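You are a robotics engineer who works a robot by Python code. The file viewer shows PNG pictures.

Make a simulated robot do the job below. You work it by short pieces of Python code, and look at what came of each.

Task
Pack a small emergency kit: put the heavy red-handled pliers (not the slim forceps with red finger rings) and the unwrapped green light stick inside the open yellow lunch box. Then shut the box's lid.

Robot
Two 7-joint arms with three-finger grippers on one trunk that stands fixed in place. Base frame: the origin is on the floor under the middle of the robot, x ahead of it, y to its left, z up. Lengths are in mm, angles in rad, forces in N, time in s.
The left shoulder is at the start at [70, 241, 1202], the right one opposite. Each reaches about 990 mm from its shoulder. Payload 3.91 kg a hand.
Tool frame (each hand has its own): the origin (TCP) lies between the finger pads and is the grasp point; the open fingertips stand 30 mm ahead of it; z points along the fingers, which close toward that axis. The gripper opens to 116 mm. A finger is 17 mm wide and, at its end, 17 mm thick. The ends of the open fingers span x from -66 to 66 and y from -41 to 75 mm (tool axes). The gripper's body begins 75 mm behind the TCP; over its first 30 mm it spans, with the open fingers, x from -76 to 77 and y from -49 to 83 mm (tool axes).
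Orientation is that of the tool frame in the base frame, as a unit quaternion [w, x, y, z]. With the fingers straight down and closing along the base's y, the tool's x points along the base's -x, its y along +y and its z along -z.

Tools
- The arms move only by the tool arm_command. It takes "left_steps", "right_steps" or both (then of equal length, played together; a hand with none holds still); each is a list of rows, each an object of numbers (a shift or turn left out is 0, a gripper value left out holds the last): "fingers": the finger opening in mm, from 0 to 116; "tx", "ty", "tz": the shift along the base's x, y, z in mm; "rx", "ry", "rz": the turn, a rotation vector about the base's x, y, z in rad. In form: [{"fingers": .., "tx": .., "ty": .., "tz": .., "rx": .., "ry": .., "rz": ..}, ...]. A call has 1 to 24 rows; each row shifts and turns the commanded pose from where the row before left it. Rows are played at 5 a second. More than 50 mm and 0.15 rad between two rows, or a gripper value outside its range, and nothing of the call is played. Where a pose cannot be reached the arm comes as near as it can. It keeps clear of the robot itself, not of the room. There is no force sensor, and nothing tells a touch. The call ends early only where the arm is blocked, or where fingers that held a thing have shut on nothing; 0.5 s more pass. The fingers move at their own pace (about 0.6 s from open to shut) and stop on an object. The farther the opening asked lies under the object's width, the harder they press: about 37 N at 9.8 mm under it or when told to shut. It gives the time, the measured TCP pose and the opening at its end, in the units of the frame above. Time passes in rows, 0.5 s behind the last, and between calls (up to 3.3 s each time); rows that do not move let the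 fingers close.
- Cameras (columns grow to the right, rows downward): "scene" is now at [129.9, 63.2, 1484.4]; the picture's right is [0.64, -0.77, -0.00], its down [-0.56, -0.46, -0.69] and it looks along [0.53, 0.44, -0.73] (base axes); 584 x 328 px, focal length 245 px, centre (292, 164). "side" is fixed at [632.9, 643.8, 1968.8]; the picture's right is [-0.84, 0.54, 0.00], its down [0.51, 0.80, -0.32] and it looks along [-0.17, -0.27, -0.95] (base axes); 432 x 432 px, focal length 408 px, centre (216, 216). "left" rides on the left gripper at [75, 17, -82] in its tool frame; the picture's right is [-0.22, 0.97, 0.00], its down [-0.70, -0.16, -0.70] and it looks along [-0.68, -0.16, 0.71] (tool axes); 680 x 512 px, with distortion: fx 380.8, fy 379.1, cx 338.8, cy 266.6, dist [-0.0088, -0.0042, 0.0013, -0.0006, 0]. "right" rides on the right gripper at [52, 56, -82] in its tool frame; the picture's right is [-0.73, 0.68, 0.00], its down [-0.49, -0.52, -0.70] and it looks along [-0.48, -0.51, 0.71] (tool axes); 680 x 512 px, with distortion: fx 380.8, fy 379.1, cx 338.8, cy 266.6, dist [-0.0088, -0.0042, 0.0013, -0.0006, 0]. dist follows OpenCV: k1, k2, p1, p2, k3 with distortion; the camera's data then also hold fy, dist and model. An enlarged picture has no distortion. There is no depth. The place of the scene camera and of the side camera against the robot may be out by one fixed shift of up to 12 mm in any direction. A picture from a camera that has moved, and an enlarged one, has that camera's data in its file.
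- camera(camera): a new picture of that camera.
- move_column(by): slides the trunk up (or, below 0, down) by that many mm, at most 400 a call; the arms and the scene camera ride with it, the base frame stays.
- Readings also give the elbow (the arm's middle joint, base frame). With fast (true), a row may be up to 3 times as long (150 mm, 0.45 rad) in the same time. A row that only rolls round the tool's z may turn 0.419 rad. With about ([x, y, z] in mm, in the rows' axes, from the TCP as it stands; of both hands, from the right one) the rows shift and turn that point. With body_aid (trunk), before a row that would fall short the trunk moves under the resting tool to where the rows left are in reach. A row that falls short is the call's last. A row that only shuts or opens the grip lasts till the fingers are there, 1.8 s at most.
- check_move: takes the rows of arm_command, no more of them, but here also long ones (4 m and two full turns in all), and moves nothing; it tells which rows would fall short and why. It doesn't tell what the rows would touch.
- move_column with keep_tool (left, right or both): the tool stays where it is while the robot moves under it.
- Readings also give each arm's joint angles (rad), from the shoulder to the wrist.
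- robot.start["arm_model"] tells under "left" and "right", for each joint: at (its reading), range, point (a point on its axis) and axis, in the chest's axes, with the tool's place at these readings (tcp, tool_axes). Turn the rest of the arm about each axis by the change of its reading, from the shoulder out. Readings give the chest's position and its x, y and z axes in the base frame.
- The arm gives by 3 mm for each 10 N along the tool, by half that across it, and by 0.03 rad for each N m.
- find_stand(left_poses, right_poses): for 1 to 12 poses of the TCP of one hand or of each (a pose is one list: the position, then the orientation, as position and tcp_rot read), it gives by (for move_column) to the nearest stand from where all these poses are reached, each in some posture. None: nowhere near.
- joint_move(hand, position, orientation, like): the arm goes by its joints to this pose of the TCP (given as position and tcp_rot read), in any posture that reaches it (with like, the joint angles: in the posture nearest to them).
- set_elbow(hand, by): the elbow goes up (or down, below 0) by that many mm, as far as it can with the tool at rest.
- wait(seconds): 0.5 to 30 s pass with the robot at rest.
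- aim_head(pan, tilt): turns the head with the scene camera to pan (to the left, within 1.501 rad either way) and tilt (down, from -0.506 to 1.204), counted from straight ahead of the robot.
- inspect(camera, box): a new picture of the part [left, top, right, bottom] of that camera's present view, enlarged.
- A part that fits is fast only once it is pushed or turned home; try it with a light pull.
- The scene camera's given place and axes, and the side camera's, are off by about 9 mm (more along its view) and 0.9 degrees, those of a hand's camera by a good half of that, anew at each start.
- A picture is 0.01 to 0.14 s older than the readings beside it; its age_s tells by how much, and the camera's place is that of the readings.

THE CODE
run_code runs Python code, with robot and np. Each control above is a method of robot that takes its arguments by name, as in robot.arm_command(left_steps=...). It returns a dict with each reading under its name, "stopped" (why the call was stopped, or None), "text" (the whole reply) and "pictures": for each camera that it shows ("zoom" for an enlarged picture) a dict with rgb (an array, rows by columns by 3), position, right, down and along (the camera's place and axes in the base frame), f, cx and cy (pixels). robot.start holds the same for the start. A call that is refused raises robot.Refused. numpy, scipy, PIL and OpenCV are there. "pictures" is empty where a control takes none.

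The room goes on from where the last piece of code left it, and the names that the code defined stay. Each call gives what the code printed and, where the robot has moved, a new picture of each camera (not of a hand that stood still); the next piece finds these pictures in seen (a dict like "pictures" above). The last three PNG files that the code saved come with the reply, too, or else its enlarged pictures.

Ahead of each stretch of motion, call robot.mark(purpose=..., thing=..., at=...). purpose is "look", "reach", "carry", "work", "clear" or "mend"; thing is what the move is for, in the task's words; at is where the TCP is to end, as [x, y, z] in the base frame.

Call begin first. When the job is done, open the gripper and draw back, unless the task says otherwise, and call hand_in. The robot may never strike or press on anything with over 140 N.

Request:
begin()

```text
The code runs in /workdir/runs/start0.
t: 0.0
left_position: [473.2, 530.2, 1269.1]
left_tcp_rot: [0.0, -0.001, 1.0, 0.0]
left_grip_width: 116.1
left_joint angles: [2.843, -0.038, -0.801, 1.611, 0.728, -1.613, -0.346]
left_elbow: [201.0, 250.6, 1550.2]
right_position: [434.3, 5.7, 1258.3]
right_tcp_rot: [-0.001, -0.001, 1.0, 0.0]
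right_grip_width: 115.8
right_joint angles: [2.452, 0.419, 1.335, 1.812, 1.772, 1.887, -2.459]
right_elbow: [300.2, -362.6, 1467.1]
trunk travel left (down, up): [-739.0, 101.0]
chest position: [3.2, 0.8, 1201.1]
chest axes: [[1.0, 0.0004, -0.0033], [-0.0004, 1.0, -0.0009], [0.0033, 0.0009, 1.0]]
head pan, tilt: [0.691, 0.812]
at 0 s; pictures: scene, right, left, side
```

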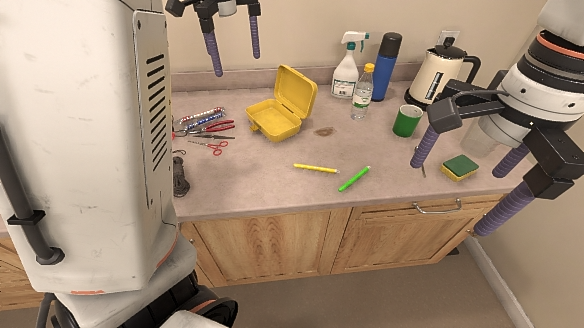

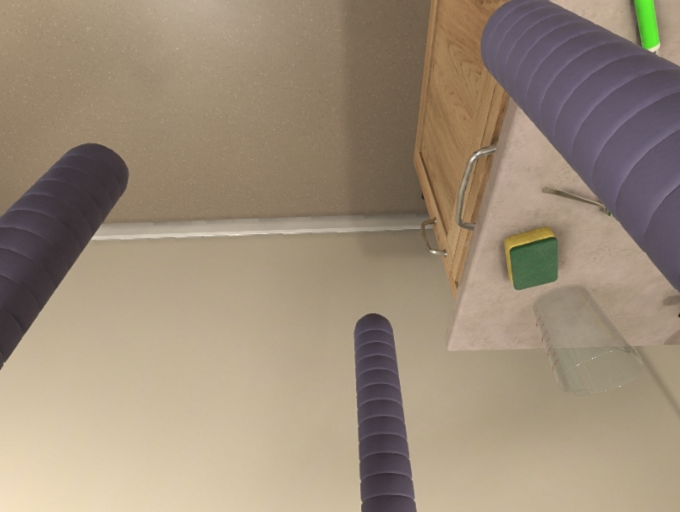

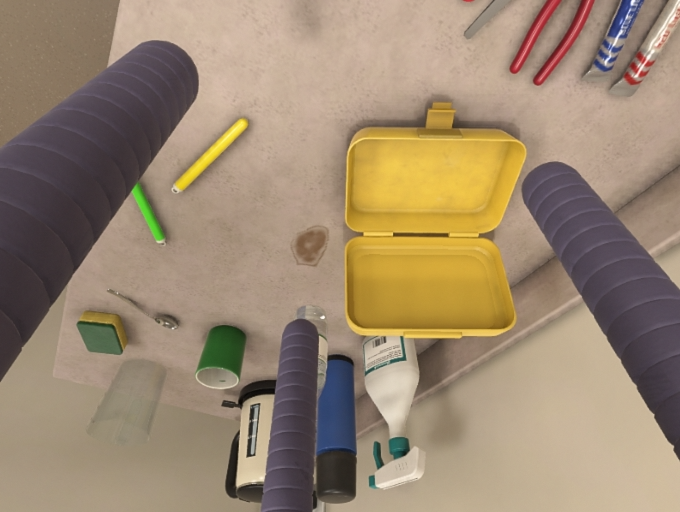

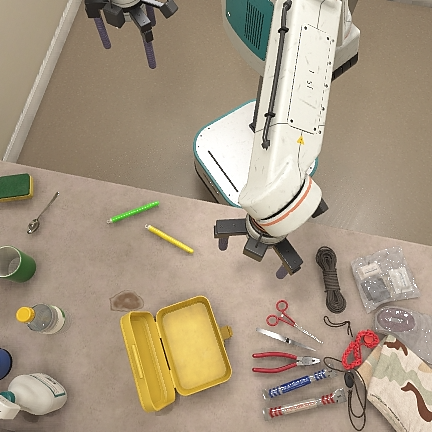

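```python
import json
from PIL import Image
st=robot.start
for k,v in st.items():
    if k not in('pictures','text'): print(k,v)
for k,p in st['pictures'].items():
    print(k,{a:(b if a!='rgb' else b.shape) for a,b in p.items()})
P0=st['pictures']
z1=robot.inspect(camera='side',box=[110,280,250,420])['pictures']['zoom']
z2=robot.inspect(camera='side',box=[240,290,360,410])['pictures']['zoom']
z3=robot.inspect(camera='side',box=[95,175,205,285])['pictures']['zoom']
print({a:(b if a!='rgb' else b.shape) for a,b in z1.items()})
```

```text
stopped None
t 0.0
left_position [473.2, 530.2, 1269.1]
left_tcp_rot [0.0, -0.001, 1.0, 0.0]
left_grip_width 116.1
left_joint angles [2.843, -0.038, -0.801, 1.611, 0.728, -1.613, -0.346]
left_elbow [201.0, 250.6, 1550.2]
right_position [434.3, 5.7, 1258.3]
right_tcp_rot [-0.001, -0.001, 1.0, 0.0]
right_grip_width 115.8
right_joint angles [2.452, 0.419, 1.335, 1.812, 1.772, 1.887, -2.459]
right_elbow [300.2, -362.6, 1467.1]
trunk travel left (down, up) [-739.0, 101.0]
chest position [3.2, 0.8, 1201.1]
chest axes [[1.0, 0.0004, -0.0033], [-0.0004, 1.0, -0.0009], [0.0033, 0.0009, 1.0]]
head pan, tilt [0.691, 0.812]
arm_model {'left': {'at': [2.84262, -0.03892, -0.80041, 1.61094, 0.72833, -1.61268, -0.34558], 'range': [[-1.15192, 2.96706], [-0.40143, 2.56563], [-2.56563, 2.56563], [0.03491, 2.51327], [-2.86234, 2.86234], [-2.86234, 2.86234], [-3.00197, 3.00197]], 'point': [[66.0, 164.0, 0.7], [66.0, 239.9, 0.8], [98.4, 235.5, 106.9], [195.8, 248.5, 348.9], [288.7, 337.8, 353.0], [464.2, 528.2, 296.3], [464.6, 528.2, 241.3]], 'axis': [[0.0, -1.0, -0.0009], [-0.9566, -0.0003, 0.2914], [-0.2912, 0.0398, -0.9558], [-0.6786, 0.6957, 0.2357], [-0.6621, -0.7182, 0.2138], [0.2907, -0.8152, 0.501], [-0.0063, -0.0012, 1.0]], 'slides': [False, False,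 False, False, False, False, False], 'tcp': [465.7, 528.4, 71.3], 'tool_axes': [[-1.0, -0.0005, -0.0063], [-0.0005, 1.0, 0.0012], [0.0063, 0.0012, -1.0]]}, 'right': {'at': [2.45149, 0.41905, 1.33518, 1.812, 1.77133, 1.8867, -2.45882], 'range': [[-1.15192, 2.96706], [-0.40143, 2.56563], [-2.56563, 2.56563], [0.03491, 2.51327], [-2.86234, 2.86234], [-2.86234, 2.86234], [-3.00197, 3.00197]], 'point': [[66.0, -166.2, 0.4], [66.0, -242.1, 0.4], [130.4, -287.3, 78.8], [294.5, -364.0, 266.8], [351.1, -250.3, 288.6], [425.5, 4.2, 284.7], [425.8, 4.3, 229.7]], 'axis': [[0.0, -1.0, -0.0009], [0.7733, 0.0006, -0.6341], [0.5792, -0.4075, 0.706], [-0.6917, 0.2126, 0.6902], [0.2806, 0.9597, -0.0145], [-0.5437, 0.6725, -0.5021], [0.0051, 0.0013, -1.0]], 'slides': [False, False, False, False, False, False, False], 'tcp': [426.6, 4.5, 59.7], 'tool_axes': [[-1.0, 0.0, -0.0051], [0.0, 1.0, 0.0013], [0.0051, 0.0013, -1.0]]}}
scene {'position': array([ 129.9,   63.2, 1484.4]), 'right': array([ 0.6374, -0.7706, -0.0014]), 'down': array([-0.5611, -0.4629, -0.6862]), 'along': array([ 0.5281,  0.4381, -0.7274]), 'f': 244.8, 'cx': 292.0, 'cy': 164.0, 'age_s': 0.014, 'rgb': (328, 584, 3)}
right {'position': array([ 382.9,   63.8, 1341.2]), 'right': array([ 0.7323,  0.6809, -0.0016]), 'down': array([ 0.4879, -0.523 ,  0.6989]), 'along': array([ 0.475 , -0.5126, -0.7152]), 'f': 380.8, 'cx': 338.8, 'cy': 266.6, 'fy': 379.1, 'dist': array([-0.0088, -0.0042,  0.0013, -0.0006,  0.    ]), 'model': 'radial', 'age_s': 0.021, 'rgb': (512, 680, 3)}
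left {'position': array([ 398.3,  547.7, 1350.8]), 'right': array([ 2.240e-01,  9.746e-01, -5.000e-04]), 'down': array([ 0.6968, -0.1598,  0.6993]), 'along': array([ 0.6814, -0.157 , -0.7149]), 'f': 380.8, 'cx': 338.8, 'cy': 266.6, 'fy': 379.1, 'dist': array([-0.0088, -0.0042,  0.0013, -0.0006,  0.    ]), 'model': 'radial', 'age_s': 0.018, 'rgb': (512, 680, 3)}
side {'position': array([ 632.9,  643.8, 1968.8]), 'right': array([-0.8394,  0.5435,  0.    ]), 'down': array([ 0.5148,  0.7951, -0.3208]), 'along': array([-0.1743, -0.2693, -0.9471]), 'f': 407.6, 'cx': 216.0, 'cy': 216.0, 'age_s': 0.034, 'rgb': (432, 432, 3)}
{'position': array([ 632.9,  643.8, 1968.8]), 'right': array([-0.8394,  0.5435,  0.    ]), 'down': array([ 0.5148,  0.7951, -0.3208]), 'along': array([-0.1743, -0.2693, -0.9471]), 'f': 1257.8, 'cx': 327.1, 'cy': -197.5, 'age_s': 0.034, 'rgb': (432, 432, 3)}
at 0 s; pictures: 002_zoom.png, 003_zoom.png, 004_zoom.png
```

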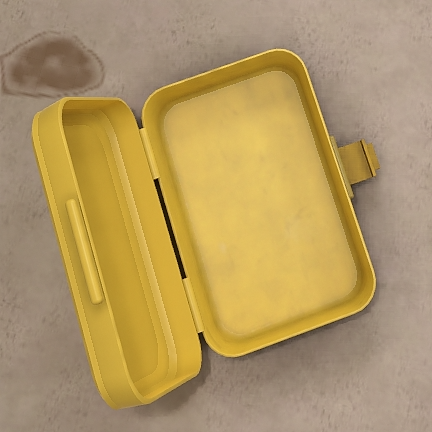

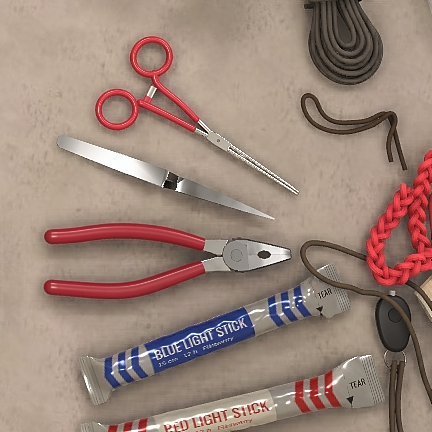

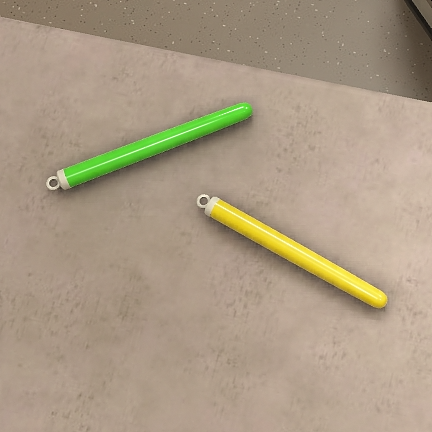

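```python
z4=robot.inspect(camera='scene',box=[230,55,330,155])['pictures']['zoom']
z5=robot.inspect(camera='left',box=[320,85,560,355])['pictures']['zoom']
z6=robot.inspect(camera='scene',box=[160,95,250,165])['pictures']['zoom']
for z in (z4,z5,z6): print({a:(b if a!='rgb' else b.shape) for a,b in z.items()})
```

```text
{'position': array([ 129.9,   63.2, 1484.4]), 'right': array([ 0.6374, -0.7706, -0.0014]), 'down': array([-0.5611, -0.4629, -0.6862]), 'along': array([ 0.5281,  0.4381, -0.7274]), 'f': 803.0, 'cx': 331.4, 'cy': 357.5, 'age_s': 0.014, 'rgb': (328, 584, 3)}
{'position': array([ 398.3,  547.7, 1350.8]), 'right': array([ 2.240e-01,  9.746e-01, -5.000e-04]), 'down': array([ 0.6968, -0.1598,  0.6993]), 'along': array([ 0.6814, -0.157 , -0.7149]), 'f': 715.4, 'cx': 147.9, 'cy': 346.0, 'age_s': 0.018, 'rgb': (513, 680, 3)}
{'position': array([ 129.9,   63.2, 1484.4]), 'right': array([ 0.6374, -0.7706, -0.0014]), 'down': array([-0.5611, -0.4629, -0.6862]), 'along': array([ 0.5281,  0.4381, -0.7274]), 'f': 1147.1, 'cx': 699.7, 'cy': 323.3, 'age_s': 0.014, 'rgb': (328, 584, 3)}
at 0 s; pictures: 005_zoom.png, 006_zoom.png, 007_zoom.png
```

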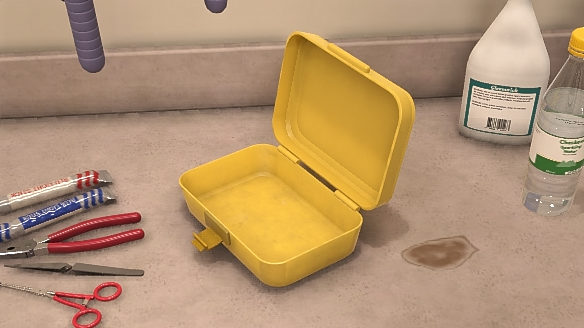

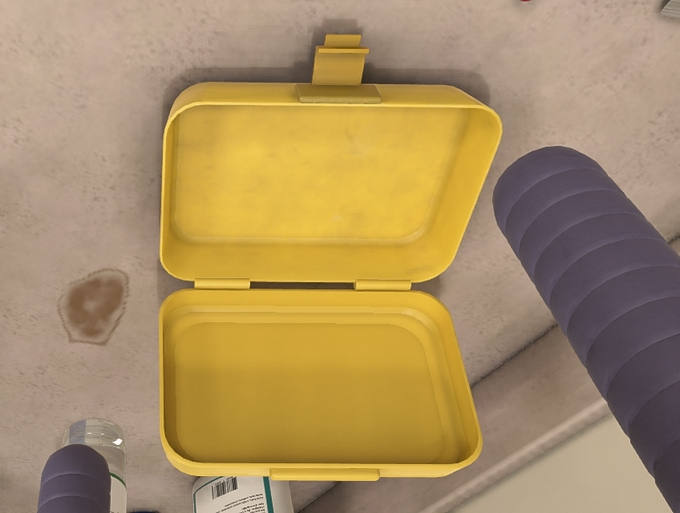

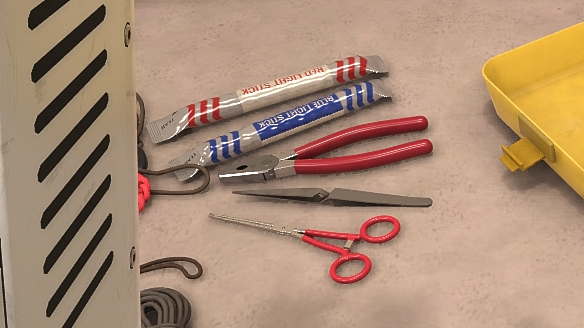

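```python
import cv2
from scipy.spatial.transform import Rotation as R
np.set_printoptions(precision=1,suppress=True)
def ray(p,u,v):
    if 'dist' in p and p['dist'] is not None:
        K=np.array([[p['f'],0,p['cx']],[0,p.get('fy',p['f']),p['cy']],[0,0,1]])
        x,y=cv2.undistortPoints(np.array([[[u,v]]],float),K,np.array(p['dist'],float))[0,0]
    else:
        x=(u-p['cx'])/p['f'];y=(v-p['cy'])/p.get('fy',p['f'])
    d=np.array(p['along'])+x*np.array(p['right'])+y*np.array(p['down'])
    return np.array(p['position'],float),d/np.linalg.norm(d)
def proj(p,X):
    d=np.array(X,float)-p['position']
    c=np.array([d@p['right'],d@p['down'],d@p['along']])
    if 'dist' in p and p['dist'] is not None:
        K=np.array([[p['f'],0,p['cx']],[0,p.get('fy',p['f']),p['cy']],[0,0,1]])
        return cv2.projectPoints(c[None],np.zeros(3),np.zeros(3),K,np.array(p['dist'],float))[0][0,0]
    return np.array([p['cx']+p['f']*c[0]/c[2],p['cy']+p.get('fy',p['f'])*c[1]/c[2]])
def onz(p,u,v,z):
    o,d=ray(p,u,v);return o+d*(z-o[2])/d[2]
def tri(*obs):
    A=np.zeros((3,3));b=np.zeros(3);rs=[]
    for p,u,v in obs:
        o,d=ray(p,u,v);M=np.eye(3)-np.outer(d,d);A+=M;b+=M@o;rs.append((o,M))
    X=np.linalg.solve(A,b)
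    return X,np.array([np.linalg.norm(M@(X-o)) for o,M in rs])
L0=P0['left'];S0=P0['scene'];D0=P0['side'];R0=P0['right']
print('handle end near',tri((z2,46,236),(z6,431,146),(L0,513,71)))
print('handle end far',tri((z2,46,287),(z6,426,122),(L0,537,83)))
print('plier tip',tri((z2,291,254),(z6,219,174)))
print('tweezer end',tri((z2,57,141),(z6,432,202),(L0,466,37)))
print('green ring',tri((z3,53,183),(L0,163,243),(S0,369,167),(R0,655,53)))
print('green end',tri((z3,252,108),(S0,339,190)))
print('yellow ring',tri((z3,203,201),(L0,173,192),(S0,338,171)))
print('yellow end',tri((z3,386,302),(L0,247,120),(S0,294,165)))
print('stain',tri((z1,52,64),(z4,440,252),(z5,93,305)))
print('hinge a', tri((z1,143,128),(z4,359,209),(z5,195,284)))
print('hinge b', tri((z1,199,331),(z4,279,147),(z5,411,286)))
print('lidlip a', tri((z1,72,199),(z4,369,69),(z5,270,474)))
print('lidlip b', tri((z1,98,304),(z4,329,45),(z5,380,475)))
print('latch a', tri((z1,364,141),(z4,207,248),(z5,317,49)))
```

```text
handle end near (array([561.3, 696.8, 916.8]), array([2.2, 4.7, 6.4]))
handle end far (array([579.5, 723.2, 917.5]), array([1.9, 4.9, 6.3]))
plier tip (array([427.2, 794.8, 916.6]), array([0.3, 0.3]))
tweezer end (array([519.4, 649.7, 910.8]), array([2.7, 4.2, 6.3]))
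green ring (array([694.3, 205.3, 916.6]), array([5.5, 8.6, 7.8, 3.8]))
green end (array([548. , 230.8, 921.2]), array([2.9, 2.9]))
yellow ring (array([613.5, 272.9, 923.4]), array([3.2, 7.5, 7.4]))
yellow end (array([548.1, 399.3, 916.3]), array([4.9, 7.8, 4.1]))
stain (array([753.5, 416.8, 914. ]), array([4.7, 5.8, 5.4]))
hinge a (array([714.8, 505.3, 954.7]), array([2.7, 5.5, 6.9]))
hinge b (array([751.4, 655.2, 955.5]), array([2.8, 6.3, 5.5]))
lidlip a (array([ 766.1,  537.3, 1087.6]), array([1.9, 5.1, 5.4]))
lidlip b (array([ 782.9,  603.8, 1087.3]), array([2.2, 5.7, 5.2]))
latch a (array([575. , 604.8, 934.5]), array([2.6, 4.8, 6.9]))
at 0 s; pictures: none, as the robot has not moved
```

```python
g1=robot.inspect(camera='scene',box=[390,20,584,250])['pictures']['zoom']
g2=robot.inspect(camera='side',box=[205,170,335,300])['pictures']['zoom']
g3=robot.inspect(camera='scene',box=[150,0,290,85])['pictures']['zoom']
def up(p,s,name):
    Image.fromarray(p['rgb']).resize((int(p['rgb'].shape[1]*s),int(p['rgb'].shape[0]*s)),Image.LANCZOS).save(name)
up(g1,2,'a.png');up(g2,2,'b.png');up(g3,2,'c.png')
```

```text
at 0 s; pictures: a.png, b.png, c.png
```

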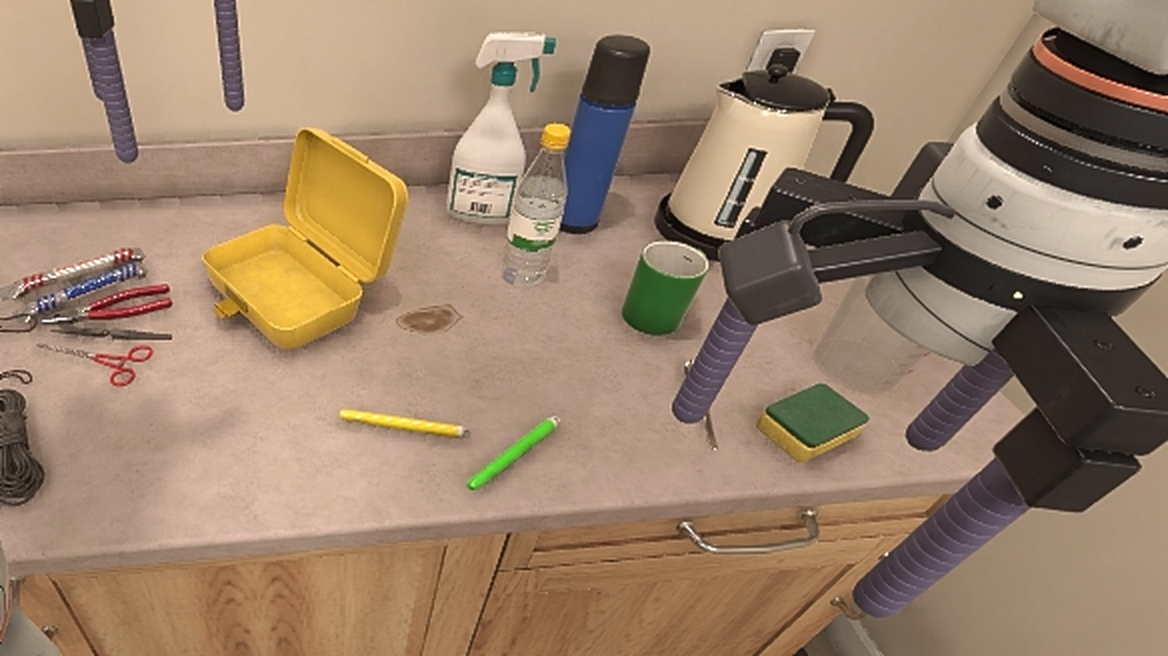

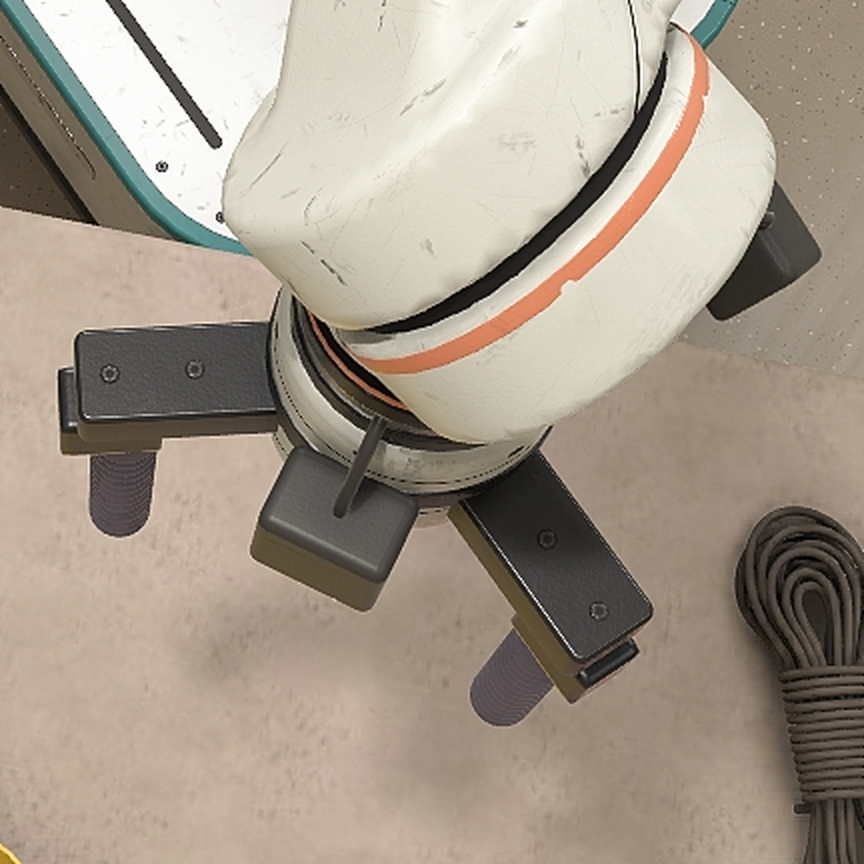

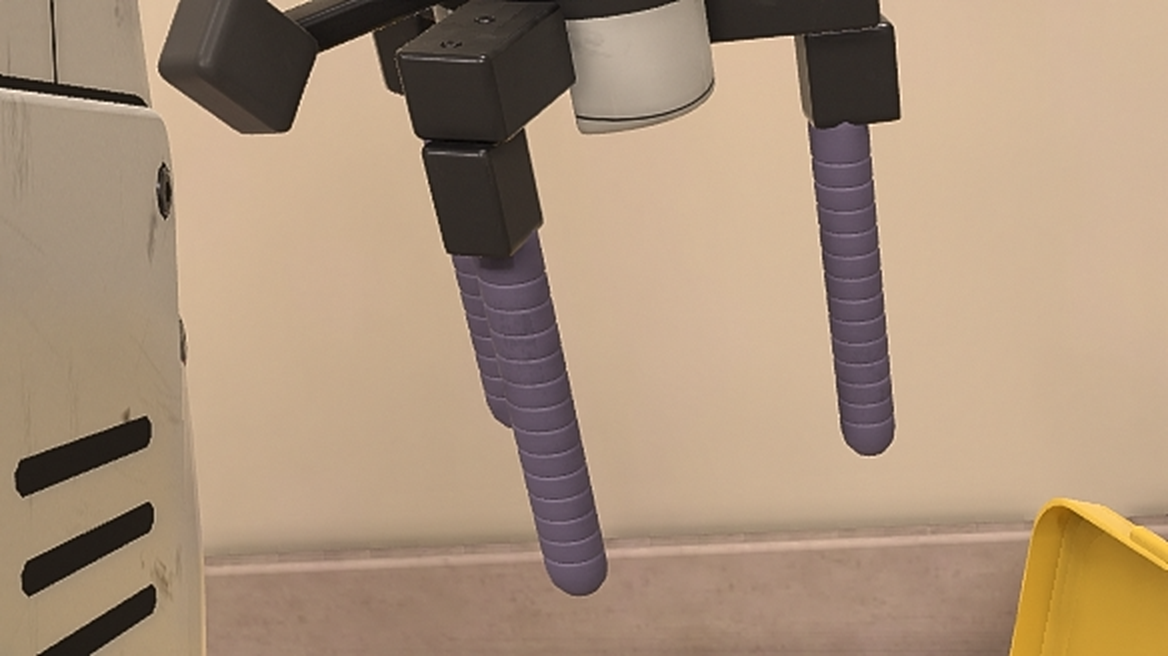

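```python
def Rq(q): return R.from_quat([q[1],q[2],q[3],q[0]]).as_matrix()
def qR(M):
    x,y,z,w=R.from_matrix(M).as_quat();return [w,x,y,z]
def tips_tool(w,z=21.5):
    r=w/2+8.5
    return np.array([[r*np.cos(a),r*np.sin(a),z] for a in np.radians([90,210,330])])
def tips(rd,h,z=21.5):
    return np.array(rd[h+'_position'])+tips_tool(rd[h+'_grip_width'],z)@Rq(rd[h+'_tcp_rot']).T
def overlay(p,pts,s=2,rad=8.5,col=(0,255,0),im=None):
    if im is None: im=cv2.resize(p['rgb'],None,fx=s,fy=s,interpolation=cv2.INTER_CUBIC)
    for X in pts:
        d=np.array(X)-p['position'];dist=np.linalg.norm(d);d/=dist
        if d@p['along']<0.1: continue
        a=np.cross(d,[0.3,0.2,1]);a/=np.linalg.norm(a);b=np.cross(d,a)
        rr=rad*dist/np.sqrt(dist**2-rad**2)
        uv=np.array([proj(p,X+rr*(a*np.cos(t)+b*np.sin(t))) for t in np.linspace(0,2*np.pi,40)])
        cv2.polylines(im,[np.round(uv*s*16).astype(np.int32)],True,col,1,cv2.LINE_AA,4)
    return im
Image.fromarray(overlay(L0,np.vstack([tips(st,'left'),tips(st,'left',-20)]))).save('a.png')
Image.fromarray(overlay(g1,np.vstack([tips(st,'left'),tips(st,'right')]))).save('b.png')
Image.fromarray(overlay(D0,np.vstack([tips(st,'left'),tips(st,'right')]),s=3)).save('c.png')
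```

```text
at 0 s; pictures: a.png, b.png, c.png
```

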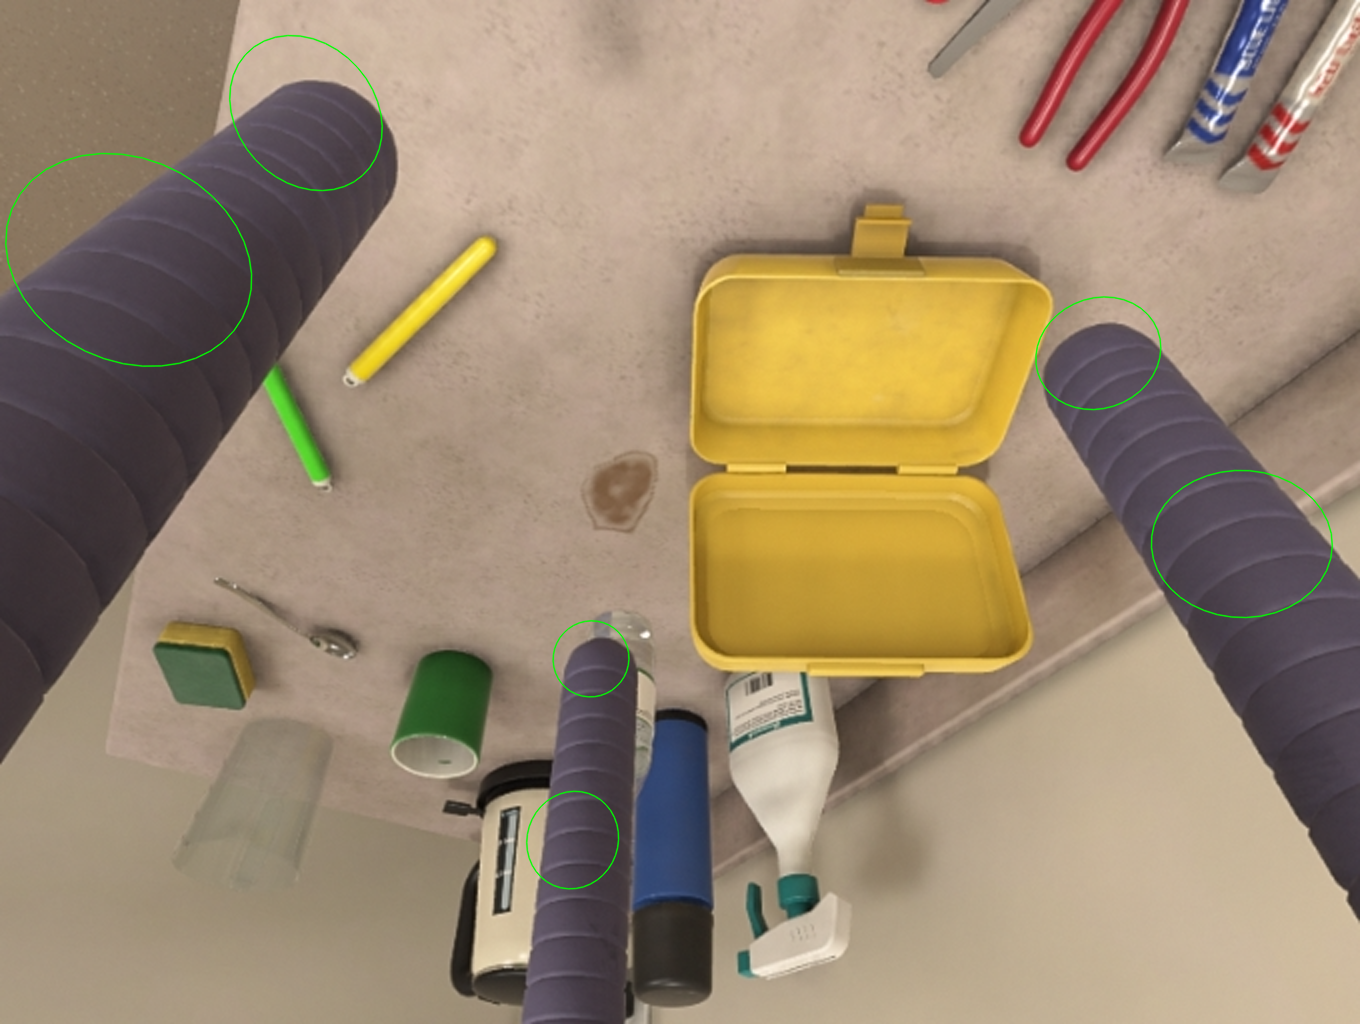

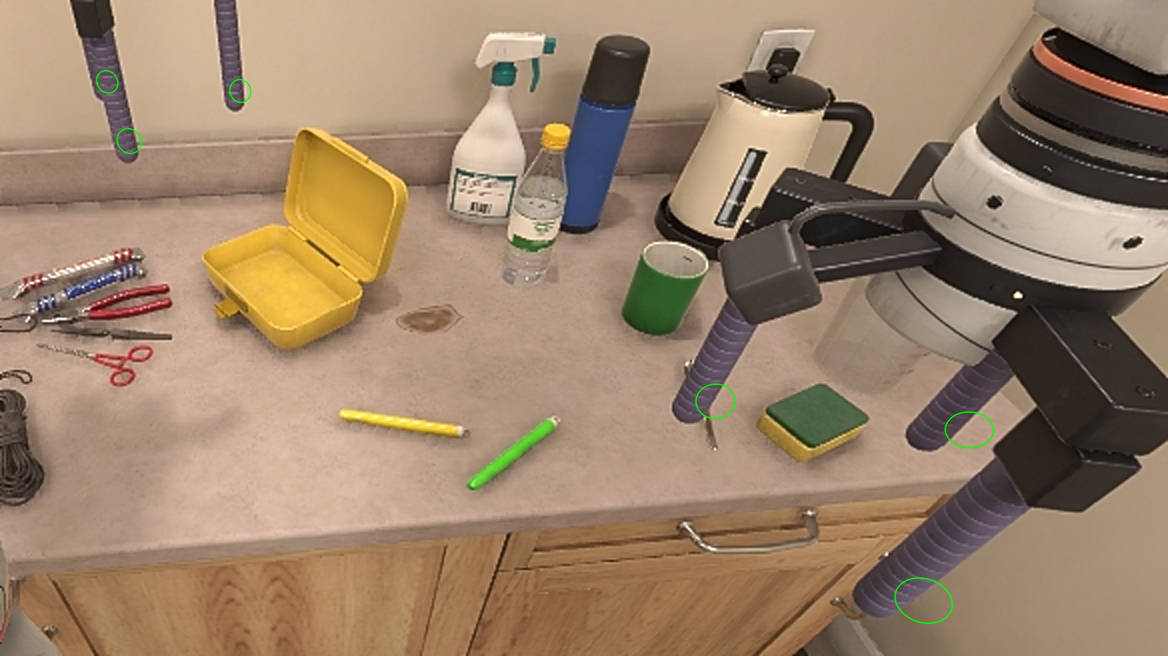

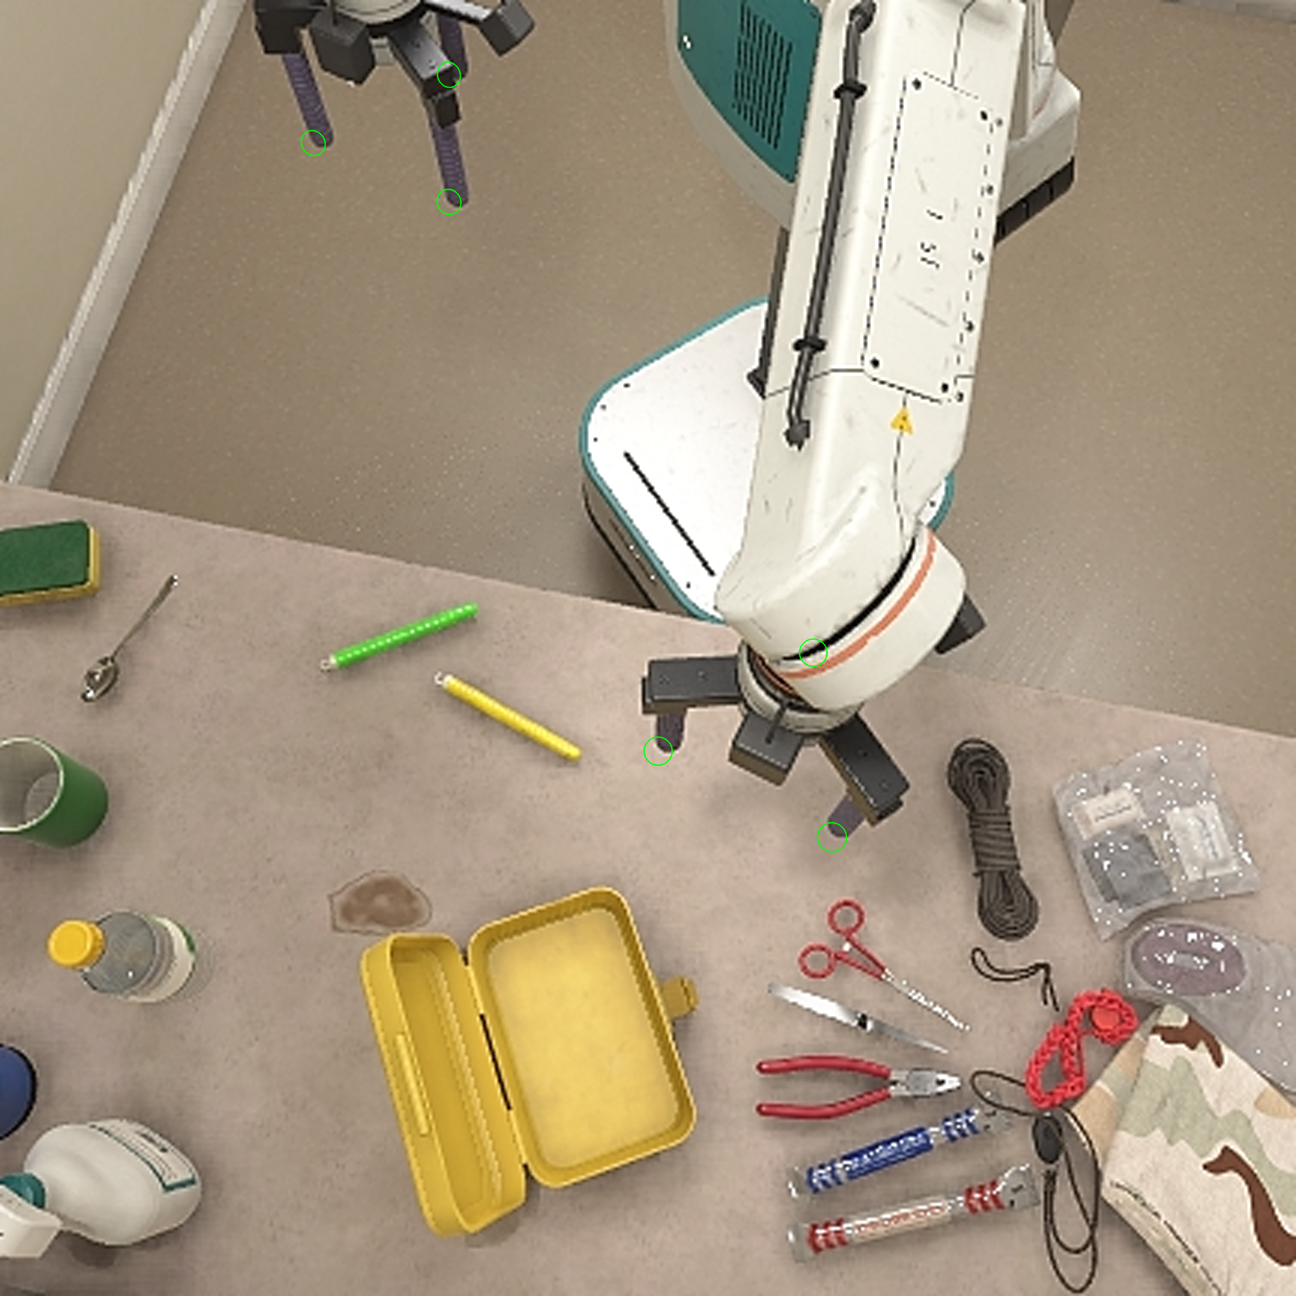

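```python
from scipy.optimize import least_squares
from scipy import ndimage as ndi
def finger_contour(p):
    im=p['rgb'].astype(float)
    sc=(im[...,2]-im[...,1])/(im.sum(-1)/3+10)
    m=(ndi.gaussian_filter(sc,0.7)>0.03)&(im.sum(-1)<430)&(im[...,0]>0.6*im[...,2])&(im[...,0]<1.15*im[...,2])
    m=ndi.binary_opening(m,iterations=2);m=ndi.binary_fill_holes(m)
    lab,n=ndi.label(m);out=[]
    for i in range(1,n+1):
        if (lab==i).sum()>3000:
            c=max(cv2.findContours((lab==i).astype(np.uint8),cv2.RETR_EXTERNAL,cv2.CHAIN_APPROX_NONE)[0],key=len)[:,0].astype(float)
            # refine on luminance gradient along normal
            cs=np.stack([ndi.gaussian_filter1d(c[:,k],4,mode='wrap') for k in (0,1)],1)
            t=np.roll(cs,-2,0)-np.roll(cs,2,0);t/=np.linalg.norm(t,axis=1)[:,None]+1e-9
            nrm=np.stack([-t[:,1],t[:,0]],1)
            g=im[...,0]+im[...,1]
            ss=np.linspace(-4,4,33)
            pts=[]
            for a,nn in zip(cs[::3],nrm[::3]):
                if a[0]<8 or a[1]<8 or a[0]>671 or a[1]>503: continue
                q=a+ss[:,None]*nn
                pr=ndi.map_coordinates(g,[q[:,1],q[:,0]],order=1)
                d=np.abs(ndi.gaussian_filter1d(pr,3,order=1));k=d.argmax()
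                if abs(pr[-1]-pr[0])>60 and 2<k<30: pts.append(q[k]+0.5)
            out.append(np.array(pts))
    return np.vstack(out)
def cam_tool(p,rd,h):
    Rt=Rq(rd[h+'_tcp_rot']);t=np.array(rd[h+'_position'])
    return Rt.T@(p['position']-t),Rt.T@np.stack([p['right'],p['down'],p['along']],1)
def normpts(p,uv):
    uv=np.array(uv,float).reshape(-1,2)
    if 'dist' in p:
        K=np.array([[p['f'],0,p['cx']],[0,p.get('fy',p['f']),p['cy']],[0,0,1]])
        xy=cv2.undistortPoints(uv[:,None],K,np.array(p['dist'],float))[:,0]
    else: xy=(uv-[p['cx'],p['cy']])/p['f']
    d=np.c_[xy,np.ones(len(xy))];return d/np.linalg.norm(d,axis=1)[:,None]
def capdist(o,D,c,rad,taper):
    # ray to half line from c going to -z
    w=c-o;ax=np.array([0,0,-1.])
    b=D@ax;dd=D@w;e=ax@w
    s=np.clip((b*dd-e)/(1-b*b),0,120)
    Q=w+s[:,None]*ax
    return np.linalg.norm(Q-(Q*D).sum(1)[:,None]*D,axis=1)-(rad+taper*s/100)
def fit_hand(p,rd,h,free=True):
    uv=finger_contour(p);dc=normpts(p,uv);o0,M0=cam_tool(p,rd,h);T=tips_tool(rd[h+'_grip_width'])
    def res(x,raw=False):
        o=o0+x[:3];M=R.from_rotvec(x[3:6]).as_matrix()@M0
        D=dc@M.T
        e=np.stack([capdist(o,D,c,8.5+x[6],x[7]) for c in T],1).min(1)
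        if raw: return e
        return np.r_[e/0.2,x[:3]/4,x[3:6]/0.008,x[6]/(0.5 if free else 0.001),x[7]/(1 if free else .001)]
    s=least_squares(res,np.zeros(8),loss='soft_l1')
    e=res(s.x,True)
    print(h,len(uv),'o0',o0,'dpos',s.x[:3].round(2).tolist(),'drot deg',np.degrees(s.x[3:6]).round(2).tolist(),s.x[6:].round(2).tolist(),'med',np.median(abs(e)).round(3))
    return s.x,uv,e
xl,uv,e=fit_hand(L0,st,'left');xl2,_,_=fit_hand(L0,st,'left',False)
xr,_,_=fit_hand(R0,st,'right');xr2,_,_=fit_hand(R0,st,'right',False)
im=cv2.resize(L0['rgb'],None,fx=2,fy=2)
for a,ee in zip(uv,e): cv2.circle(im,(int(a[0]*2),int(a[1]*2)),2,(0,255,0) if abs(ee)<0.15 else (255,0,0),-1)
Image.fromarray(im).save('a.png')
```

```text
left 309 o0 [ 74.9  17.6 -81.7] dpos [4.35, -1.11, 1.73] drot deg [-0.29, -0.08, 0.26] [-0.13, -0.0] med 0.056
left 309 o0 [ 74.9  17.6 -81.7] dpos [4.53, -1.55, 2.0] drot deg [-0.45, -0.13, 0.18] [-0.0, -0.0] med 0.069
right 288 o0 [ 51.4  58.2 -82.8] dpos [-5.44, -2.73, 8.76] drot deg [-0.03, -0.51, -0.06] [-0.13, -0.0] med 0.037
right 288 o0 [ 51.4  58.2 -82.8] dpos [-5.09, -3.04, 8.73] drot deg [-0.15, -0.53, -0.19] [-0.0, -0.0] med 0.075
at 0 s; pictures: a.png
```

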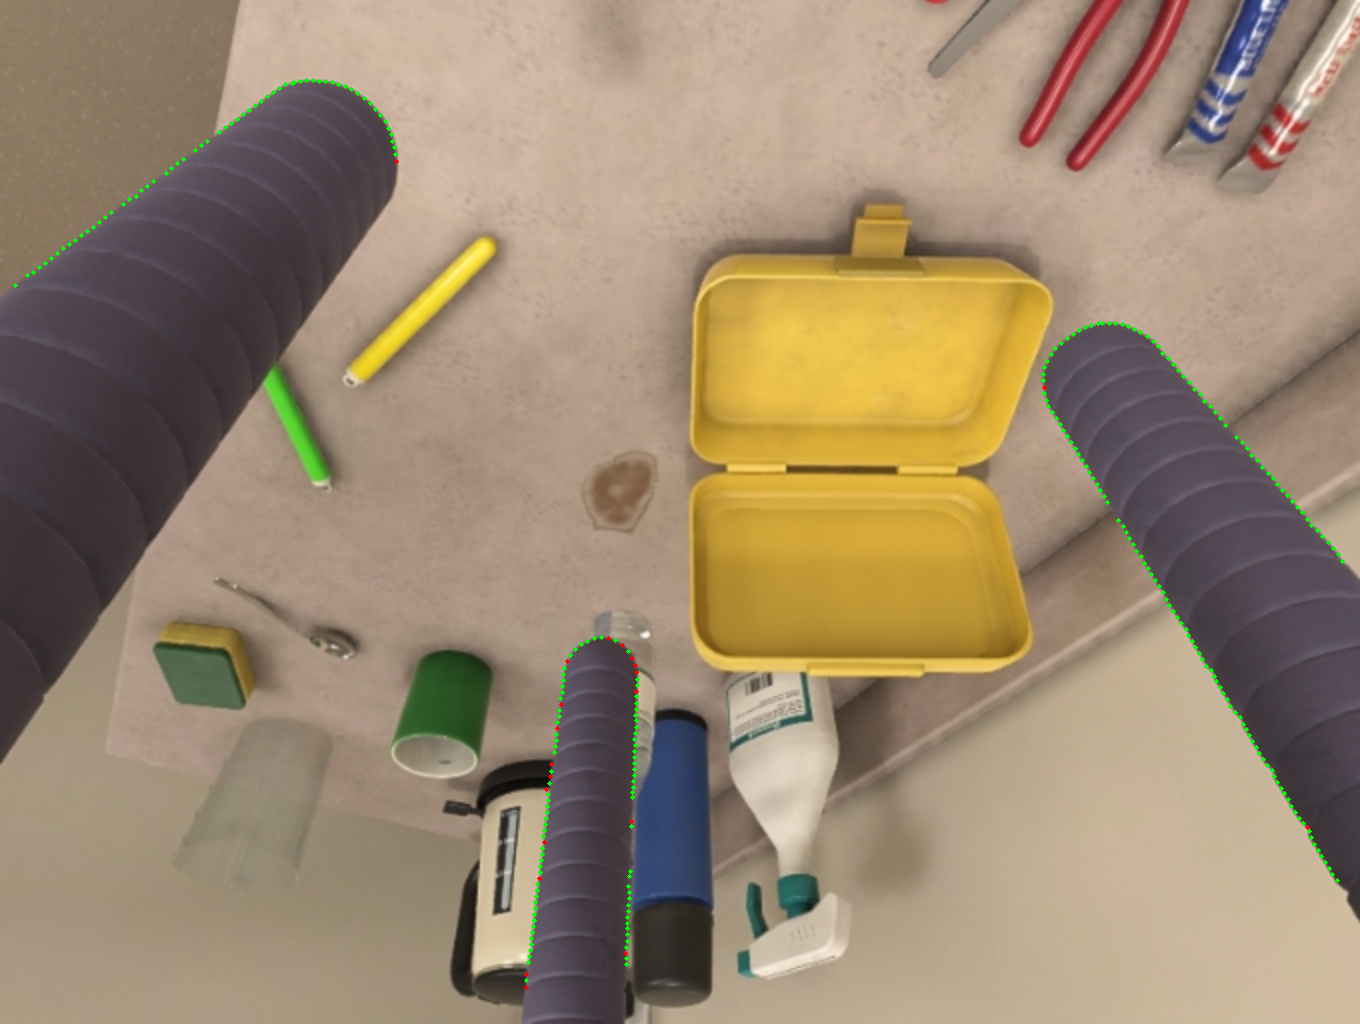

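```python
CAL={}
for h,p,x in(('left',L0,xl),('right',R0,xr)):
    o0,M0=cam_tool(p,st,h);CAL[h]=(o0+x[:3],R.from_rotvec(x[3:6]).as_matrix()@M0,o0,M0)
def fixh(p,h='left'):
    o,M,o0,M0=CAL[h]
    Mw=np.stack([p['right'],p['down'],p['along']],1)
    Rt=Mw@M0.T;t=p['position']-Rt@o0
    q=dict(p);q['position']=t+Rt@o;W=Rt@M;q['right'],q['down'],q['along']=W.T;return q
def fixc(p,x):
    q=dict(p);q['position']=p['position']+x[:3];Rm=R.from_rotvec(x[3:6]).as_matrix()
    for k in('right','down','along'):q[k]=Rm@p[k]
    return q
TL=tips(st,'left');TR=tips(st,'right')
known=[('s',g3,866.5/2,429/2,TL[1]),('s',g3,577/2,567/2,TL[2]),('s',g1,689/2,406/2,TR[0]),('s',g1,927/2,433/2,TR[1]),('s',g1,881/2,595/2,TR[2]),
       ('d',g2,121/2,506/2,TL[1]),('d',g2,501/2,695/2,TL[0]),('d',D0,321/3,136/3,TR[1]),('d',D0,456/3,195/3,TR[0])]
feats={'hn':[('d',z2,46,236),('s',z6,431,146),('left',L0,513,71)],
'hf':[('d',z2,46,287),('s',z6,426,122),('left',L0,537,83)],
'tip':[('d',z2,291,254),('s',z6,219,174)],
'tw':[('d',z2,57,141),('s',z6,432,202),('left',L0,466,37)],
'twtip':[('d',z2,276,219),('s',z6,232,192)],
'ftip':[('d',z2,299,194),('s',z6,209,215)],
'gr':[('d',z3,53,183),('left',L0,163,243),('s',g1,557/2,419/2),('right',R0,655,53)],
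'yr':[('d',z3,203,201),('left',L0,174,191),('s',g1,466/2,433/2)],
'ye':[('d',z3,386,302),('left',L0,247,120),('s',g1,340/2,414/2)],
'ha':[('d',z1,143,128),('s',z4,359,209),('left',z5,195,284)],
'hb':[('d',z1,199,331),('s',z4,279,147),('left',z5,411,286)],
'ha2':[('d',z1,156,178),('s',z4,336,191),('left',z5,250,284)],
'hb2':[('d',z1,185,280),('s',z4,299,161),('left',z5,356,285)],
'la':[('d',z1,72,199),('s',z4,369,69),('left',z5,270,474)],
'lb':[('d',z1,98,304),('s',z4,329,45),('left',z5,380,475)]}
def F(k,p,x):
    if k=='s': return fixc(p,x[:6])
    if k=='d': return fixc(p,x[6:12])
    if k=='left': return fixc(fixh(p,k),np.r_[0,0,0,x[12:15]])
    return fixc(fixh(p,k),np.r_[0,0,0,x[15:18]])
def resb(x):
    r=[]
    for k,p,u,v,X in known:
        o,d=ray(F(k,p,x),u,v);w=X-o;r+=list((w-d*(w@d))/1.0)
    for n,ob in feats.items():
        oo=[(F(k,p,x),u,v) for k,p,u,v in ob];X,_=tri(*oo)
        for a in oo:
            o,d=ray(*a);w=X-o;r+=list((w-d*(w@d))/1.0)
    return np.r_[r,x[:3]/10,x[3:6]/0.015,x[6:9]/10,x[9:12]/0.015,x[12:]/0.003]
sb=least_squares(resb,np.zeros(18),loss='soft_l1',x_scale=[1,1,1,.001,.001,.001]*2+[.001]*6);xb=sb.x
print(xb[:3],np.degrees(xb[3:6]),xb[6:9],np.degrees(xb[9:12]),np.degrees(xb[12:]).round(2).tolist())
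print(np.linalg.norm(resb(xb)[:27].reshape(-1,3),axis=1))
for n,ob in feats.items(): print(n,tri(*[(F(k,p,xb),u,v) for k,p,u,v in ob]))
print('stain',tri((F('d',z1,xb),52,64),(F('s',z4,xb),440,252),(F('left',z5,xb),93,305)))
```

```text
[-5.6 -3.2 16.7] [-0.5  0.2 -0.7] [10.6 -1.8  6.5] [ 0.4 -0.  -0.2] [0.04, -0.07, -0.11, -0.04, -0.0, -0.03]
[0.5 0.5 0.7 0.4 0.5 0.8 0.2 0.1 0.6]
hn (array([569.3, 702.2, 907.6]), array([0.2, 0.2, 0. ]))
hf (array([588.2, 729.1, 908.1]), array([0.2, 0.3, 0.1]))
tip (array([436. , 803.1, 910.9]), array([0., 0.]))
tw (array([526.1, 654.3, 902. ]), array([0.4, 0.4, 0.6]))
twtip (array([430.4, 779.6, 908.6]), array([0.2, 0.2]))
ftip (array([405.5, 776.1, 903.6]), array([0.2, 0.2]))
gr (array([703.1, 199.8, 907.9]), array([0.4, 0.6, 0.8, 0.2]))
yr (array([620.7, 268.3, 909.2]), array([0.9, 1.6, 1.7]))
ye (array([553.8, 399. , 906.4]), array([0.9, 1. , 0.6]))
ha (array([725.9, 505.3, 945. ]), array([0.9, 0.9, 0.5]))
hb (array([764.5, 658.5, 945.8]), array([1.2, 1.1, 0.4]))
ha2 (array([735.3, 544.7, 946.4]), array([0.6, 0.5, 0.4]))
hb2 (array([755.8, 620.3, 944.9]), array([0.5, 0.7, 0.5]))
la (array([ 778.6,  537.1, 1082.1]), array([0.9, 1. , 0.4]))
lb (array([ 796.3,  605. , 1081.7]), array([0.2, 0.2, 0. ]))
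stain (array([765.2, 414.4, 902.7]), array([1.2, 0.9, 1.4]))
at 0 s; pictures: none, as the robot has not moved
```

```python
def projv(p,X):
    d=np.asarray(X,float)-p['position']
    c=np.stack([d@p['right'],d@p['down'],d@p['along']],-1)
    x=c[...,0]/c[...,2];y=c[...,1]/c[...,2]
    if 'dist' in p:
        k1,k2,p1,p2,k3=p['dist'];r2=x*x+y*y;f=1+k1*r2+k2*r2*r2
        x,y=x*f+2*p1*x*y+p2*(r2+2*x*x),y*f+p1*(r2+2*y*y)+2*p2*x*y
    return np.stack([p['cx']+p['f']*x,p['cy']+p.get('fy',p['f'])*y],-1)
def ortho(p,c,ang,z,hw,hh,s=4,grid=20):
    # picture right = u (angle ang), picture up = v
    u=np.array([np.cos(ang),np.sin(ang),0]);v=np.array([-np.sin(ang),np.cos(ang),0])
    a,b=np.meshgrid((np.arange(2*hw*s)+.5)/s-hw,hh-(np.arange(2*hh*s)+.5)/s)
    X=np.array([c[0],c[1],z])+a[...,None]*u+b[...,None]*v
    uv=(projv(p,X)-0.5).astype(np.float32)
    im=cv2.remap(p['rgb'],uv[...,0],uv[...,1],cv2.INTER_CUBIC)
    if grid:
        ov=im.copy()
        for g in range(-(hw//grid)*grid,hw+1,grid):
            cv2.line(ov,(int((g+hw)*s),0),(int((g+hw)*s),2*hh*s),(0,255,255),1);cv2.putText(ov,str(g),(int((g+hw)*s)+2,12),0,0.45,(0,0,0),1)
        for g in range(-(hh//grid)*grid,hh+1,grid):
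            cv2.line(ov,(0,int((hh-g)*s)),(2*hw*s,int((hh-g)*s)),(0,255,255),1);cv2.putText(ov,str(g),(2,int((hh-g)*s)-2),0,0.45,(0,0,0),1)
        im=cv2.addWeighted(im,0.5,ov,0.5,0)
    return im
fd=lambda p:fixc(p,xb[6:12]);fs=lambda p:fixc(p,xb[:6])
hm=np.array([578.7,715.6]);tp=onz(fd(z2),291,254,907)[:2];print(tp,np.linalg.norm(tp-hm))
pa=np.arctan2(*(tp-hm)[::-1]);pc=(hm+tp)/2;print(np.degrees(pa),pc)
Image.fromarray(ortho(fd(z2),pc,pa,907,120,80,5)).save('a.png')
ba=np.arctan2(658.5-505.3,764.5-725.9);print(np.degrees(ba))
Image.fromarray(np.hstack([ortho(fd(z1),(680,598),ba,945,120,120,3),ortho(fixh(z5),(680,598),ba,945,120,120,3)])).save('b.png')
g_a=onz(fd(z3),53,183,908);g_b=onz(fd(z3),252,108,908);print(g_a,g_b)
ga=np.arctan2(*(g_a-g_b)[1::-1]);gc=(g_a+g_b)[:2]/2;print(np.degrees(ga),gc)
Image.fromarray(ortho(fd(z3),gc,ga,908,120,80,4)).save('c.png')
```

```text
[435.2 803.7] 168.3823386268627
148.43701746835933 [507.  759.7]
75.85820716511137
[702.7 199.7 908. ] [557.8 227.5 908. ]
-10.837016066674048 [630.3 213.6]
at 0 s; pictures: a.png, b.png, c.png
```

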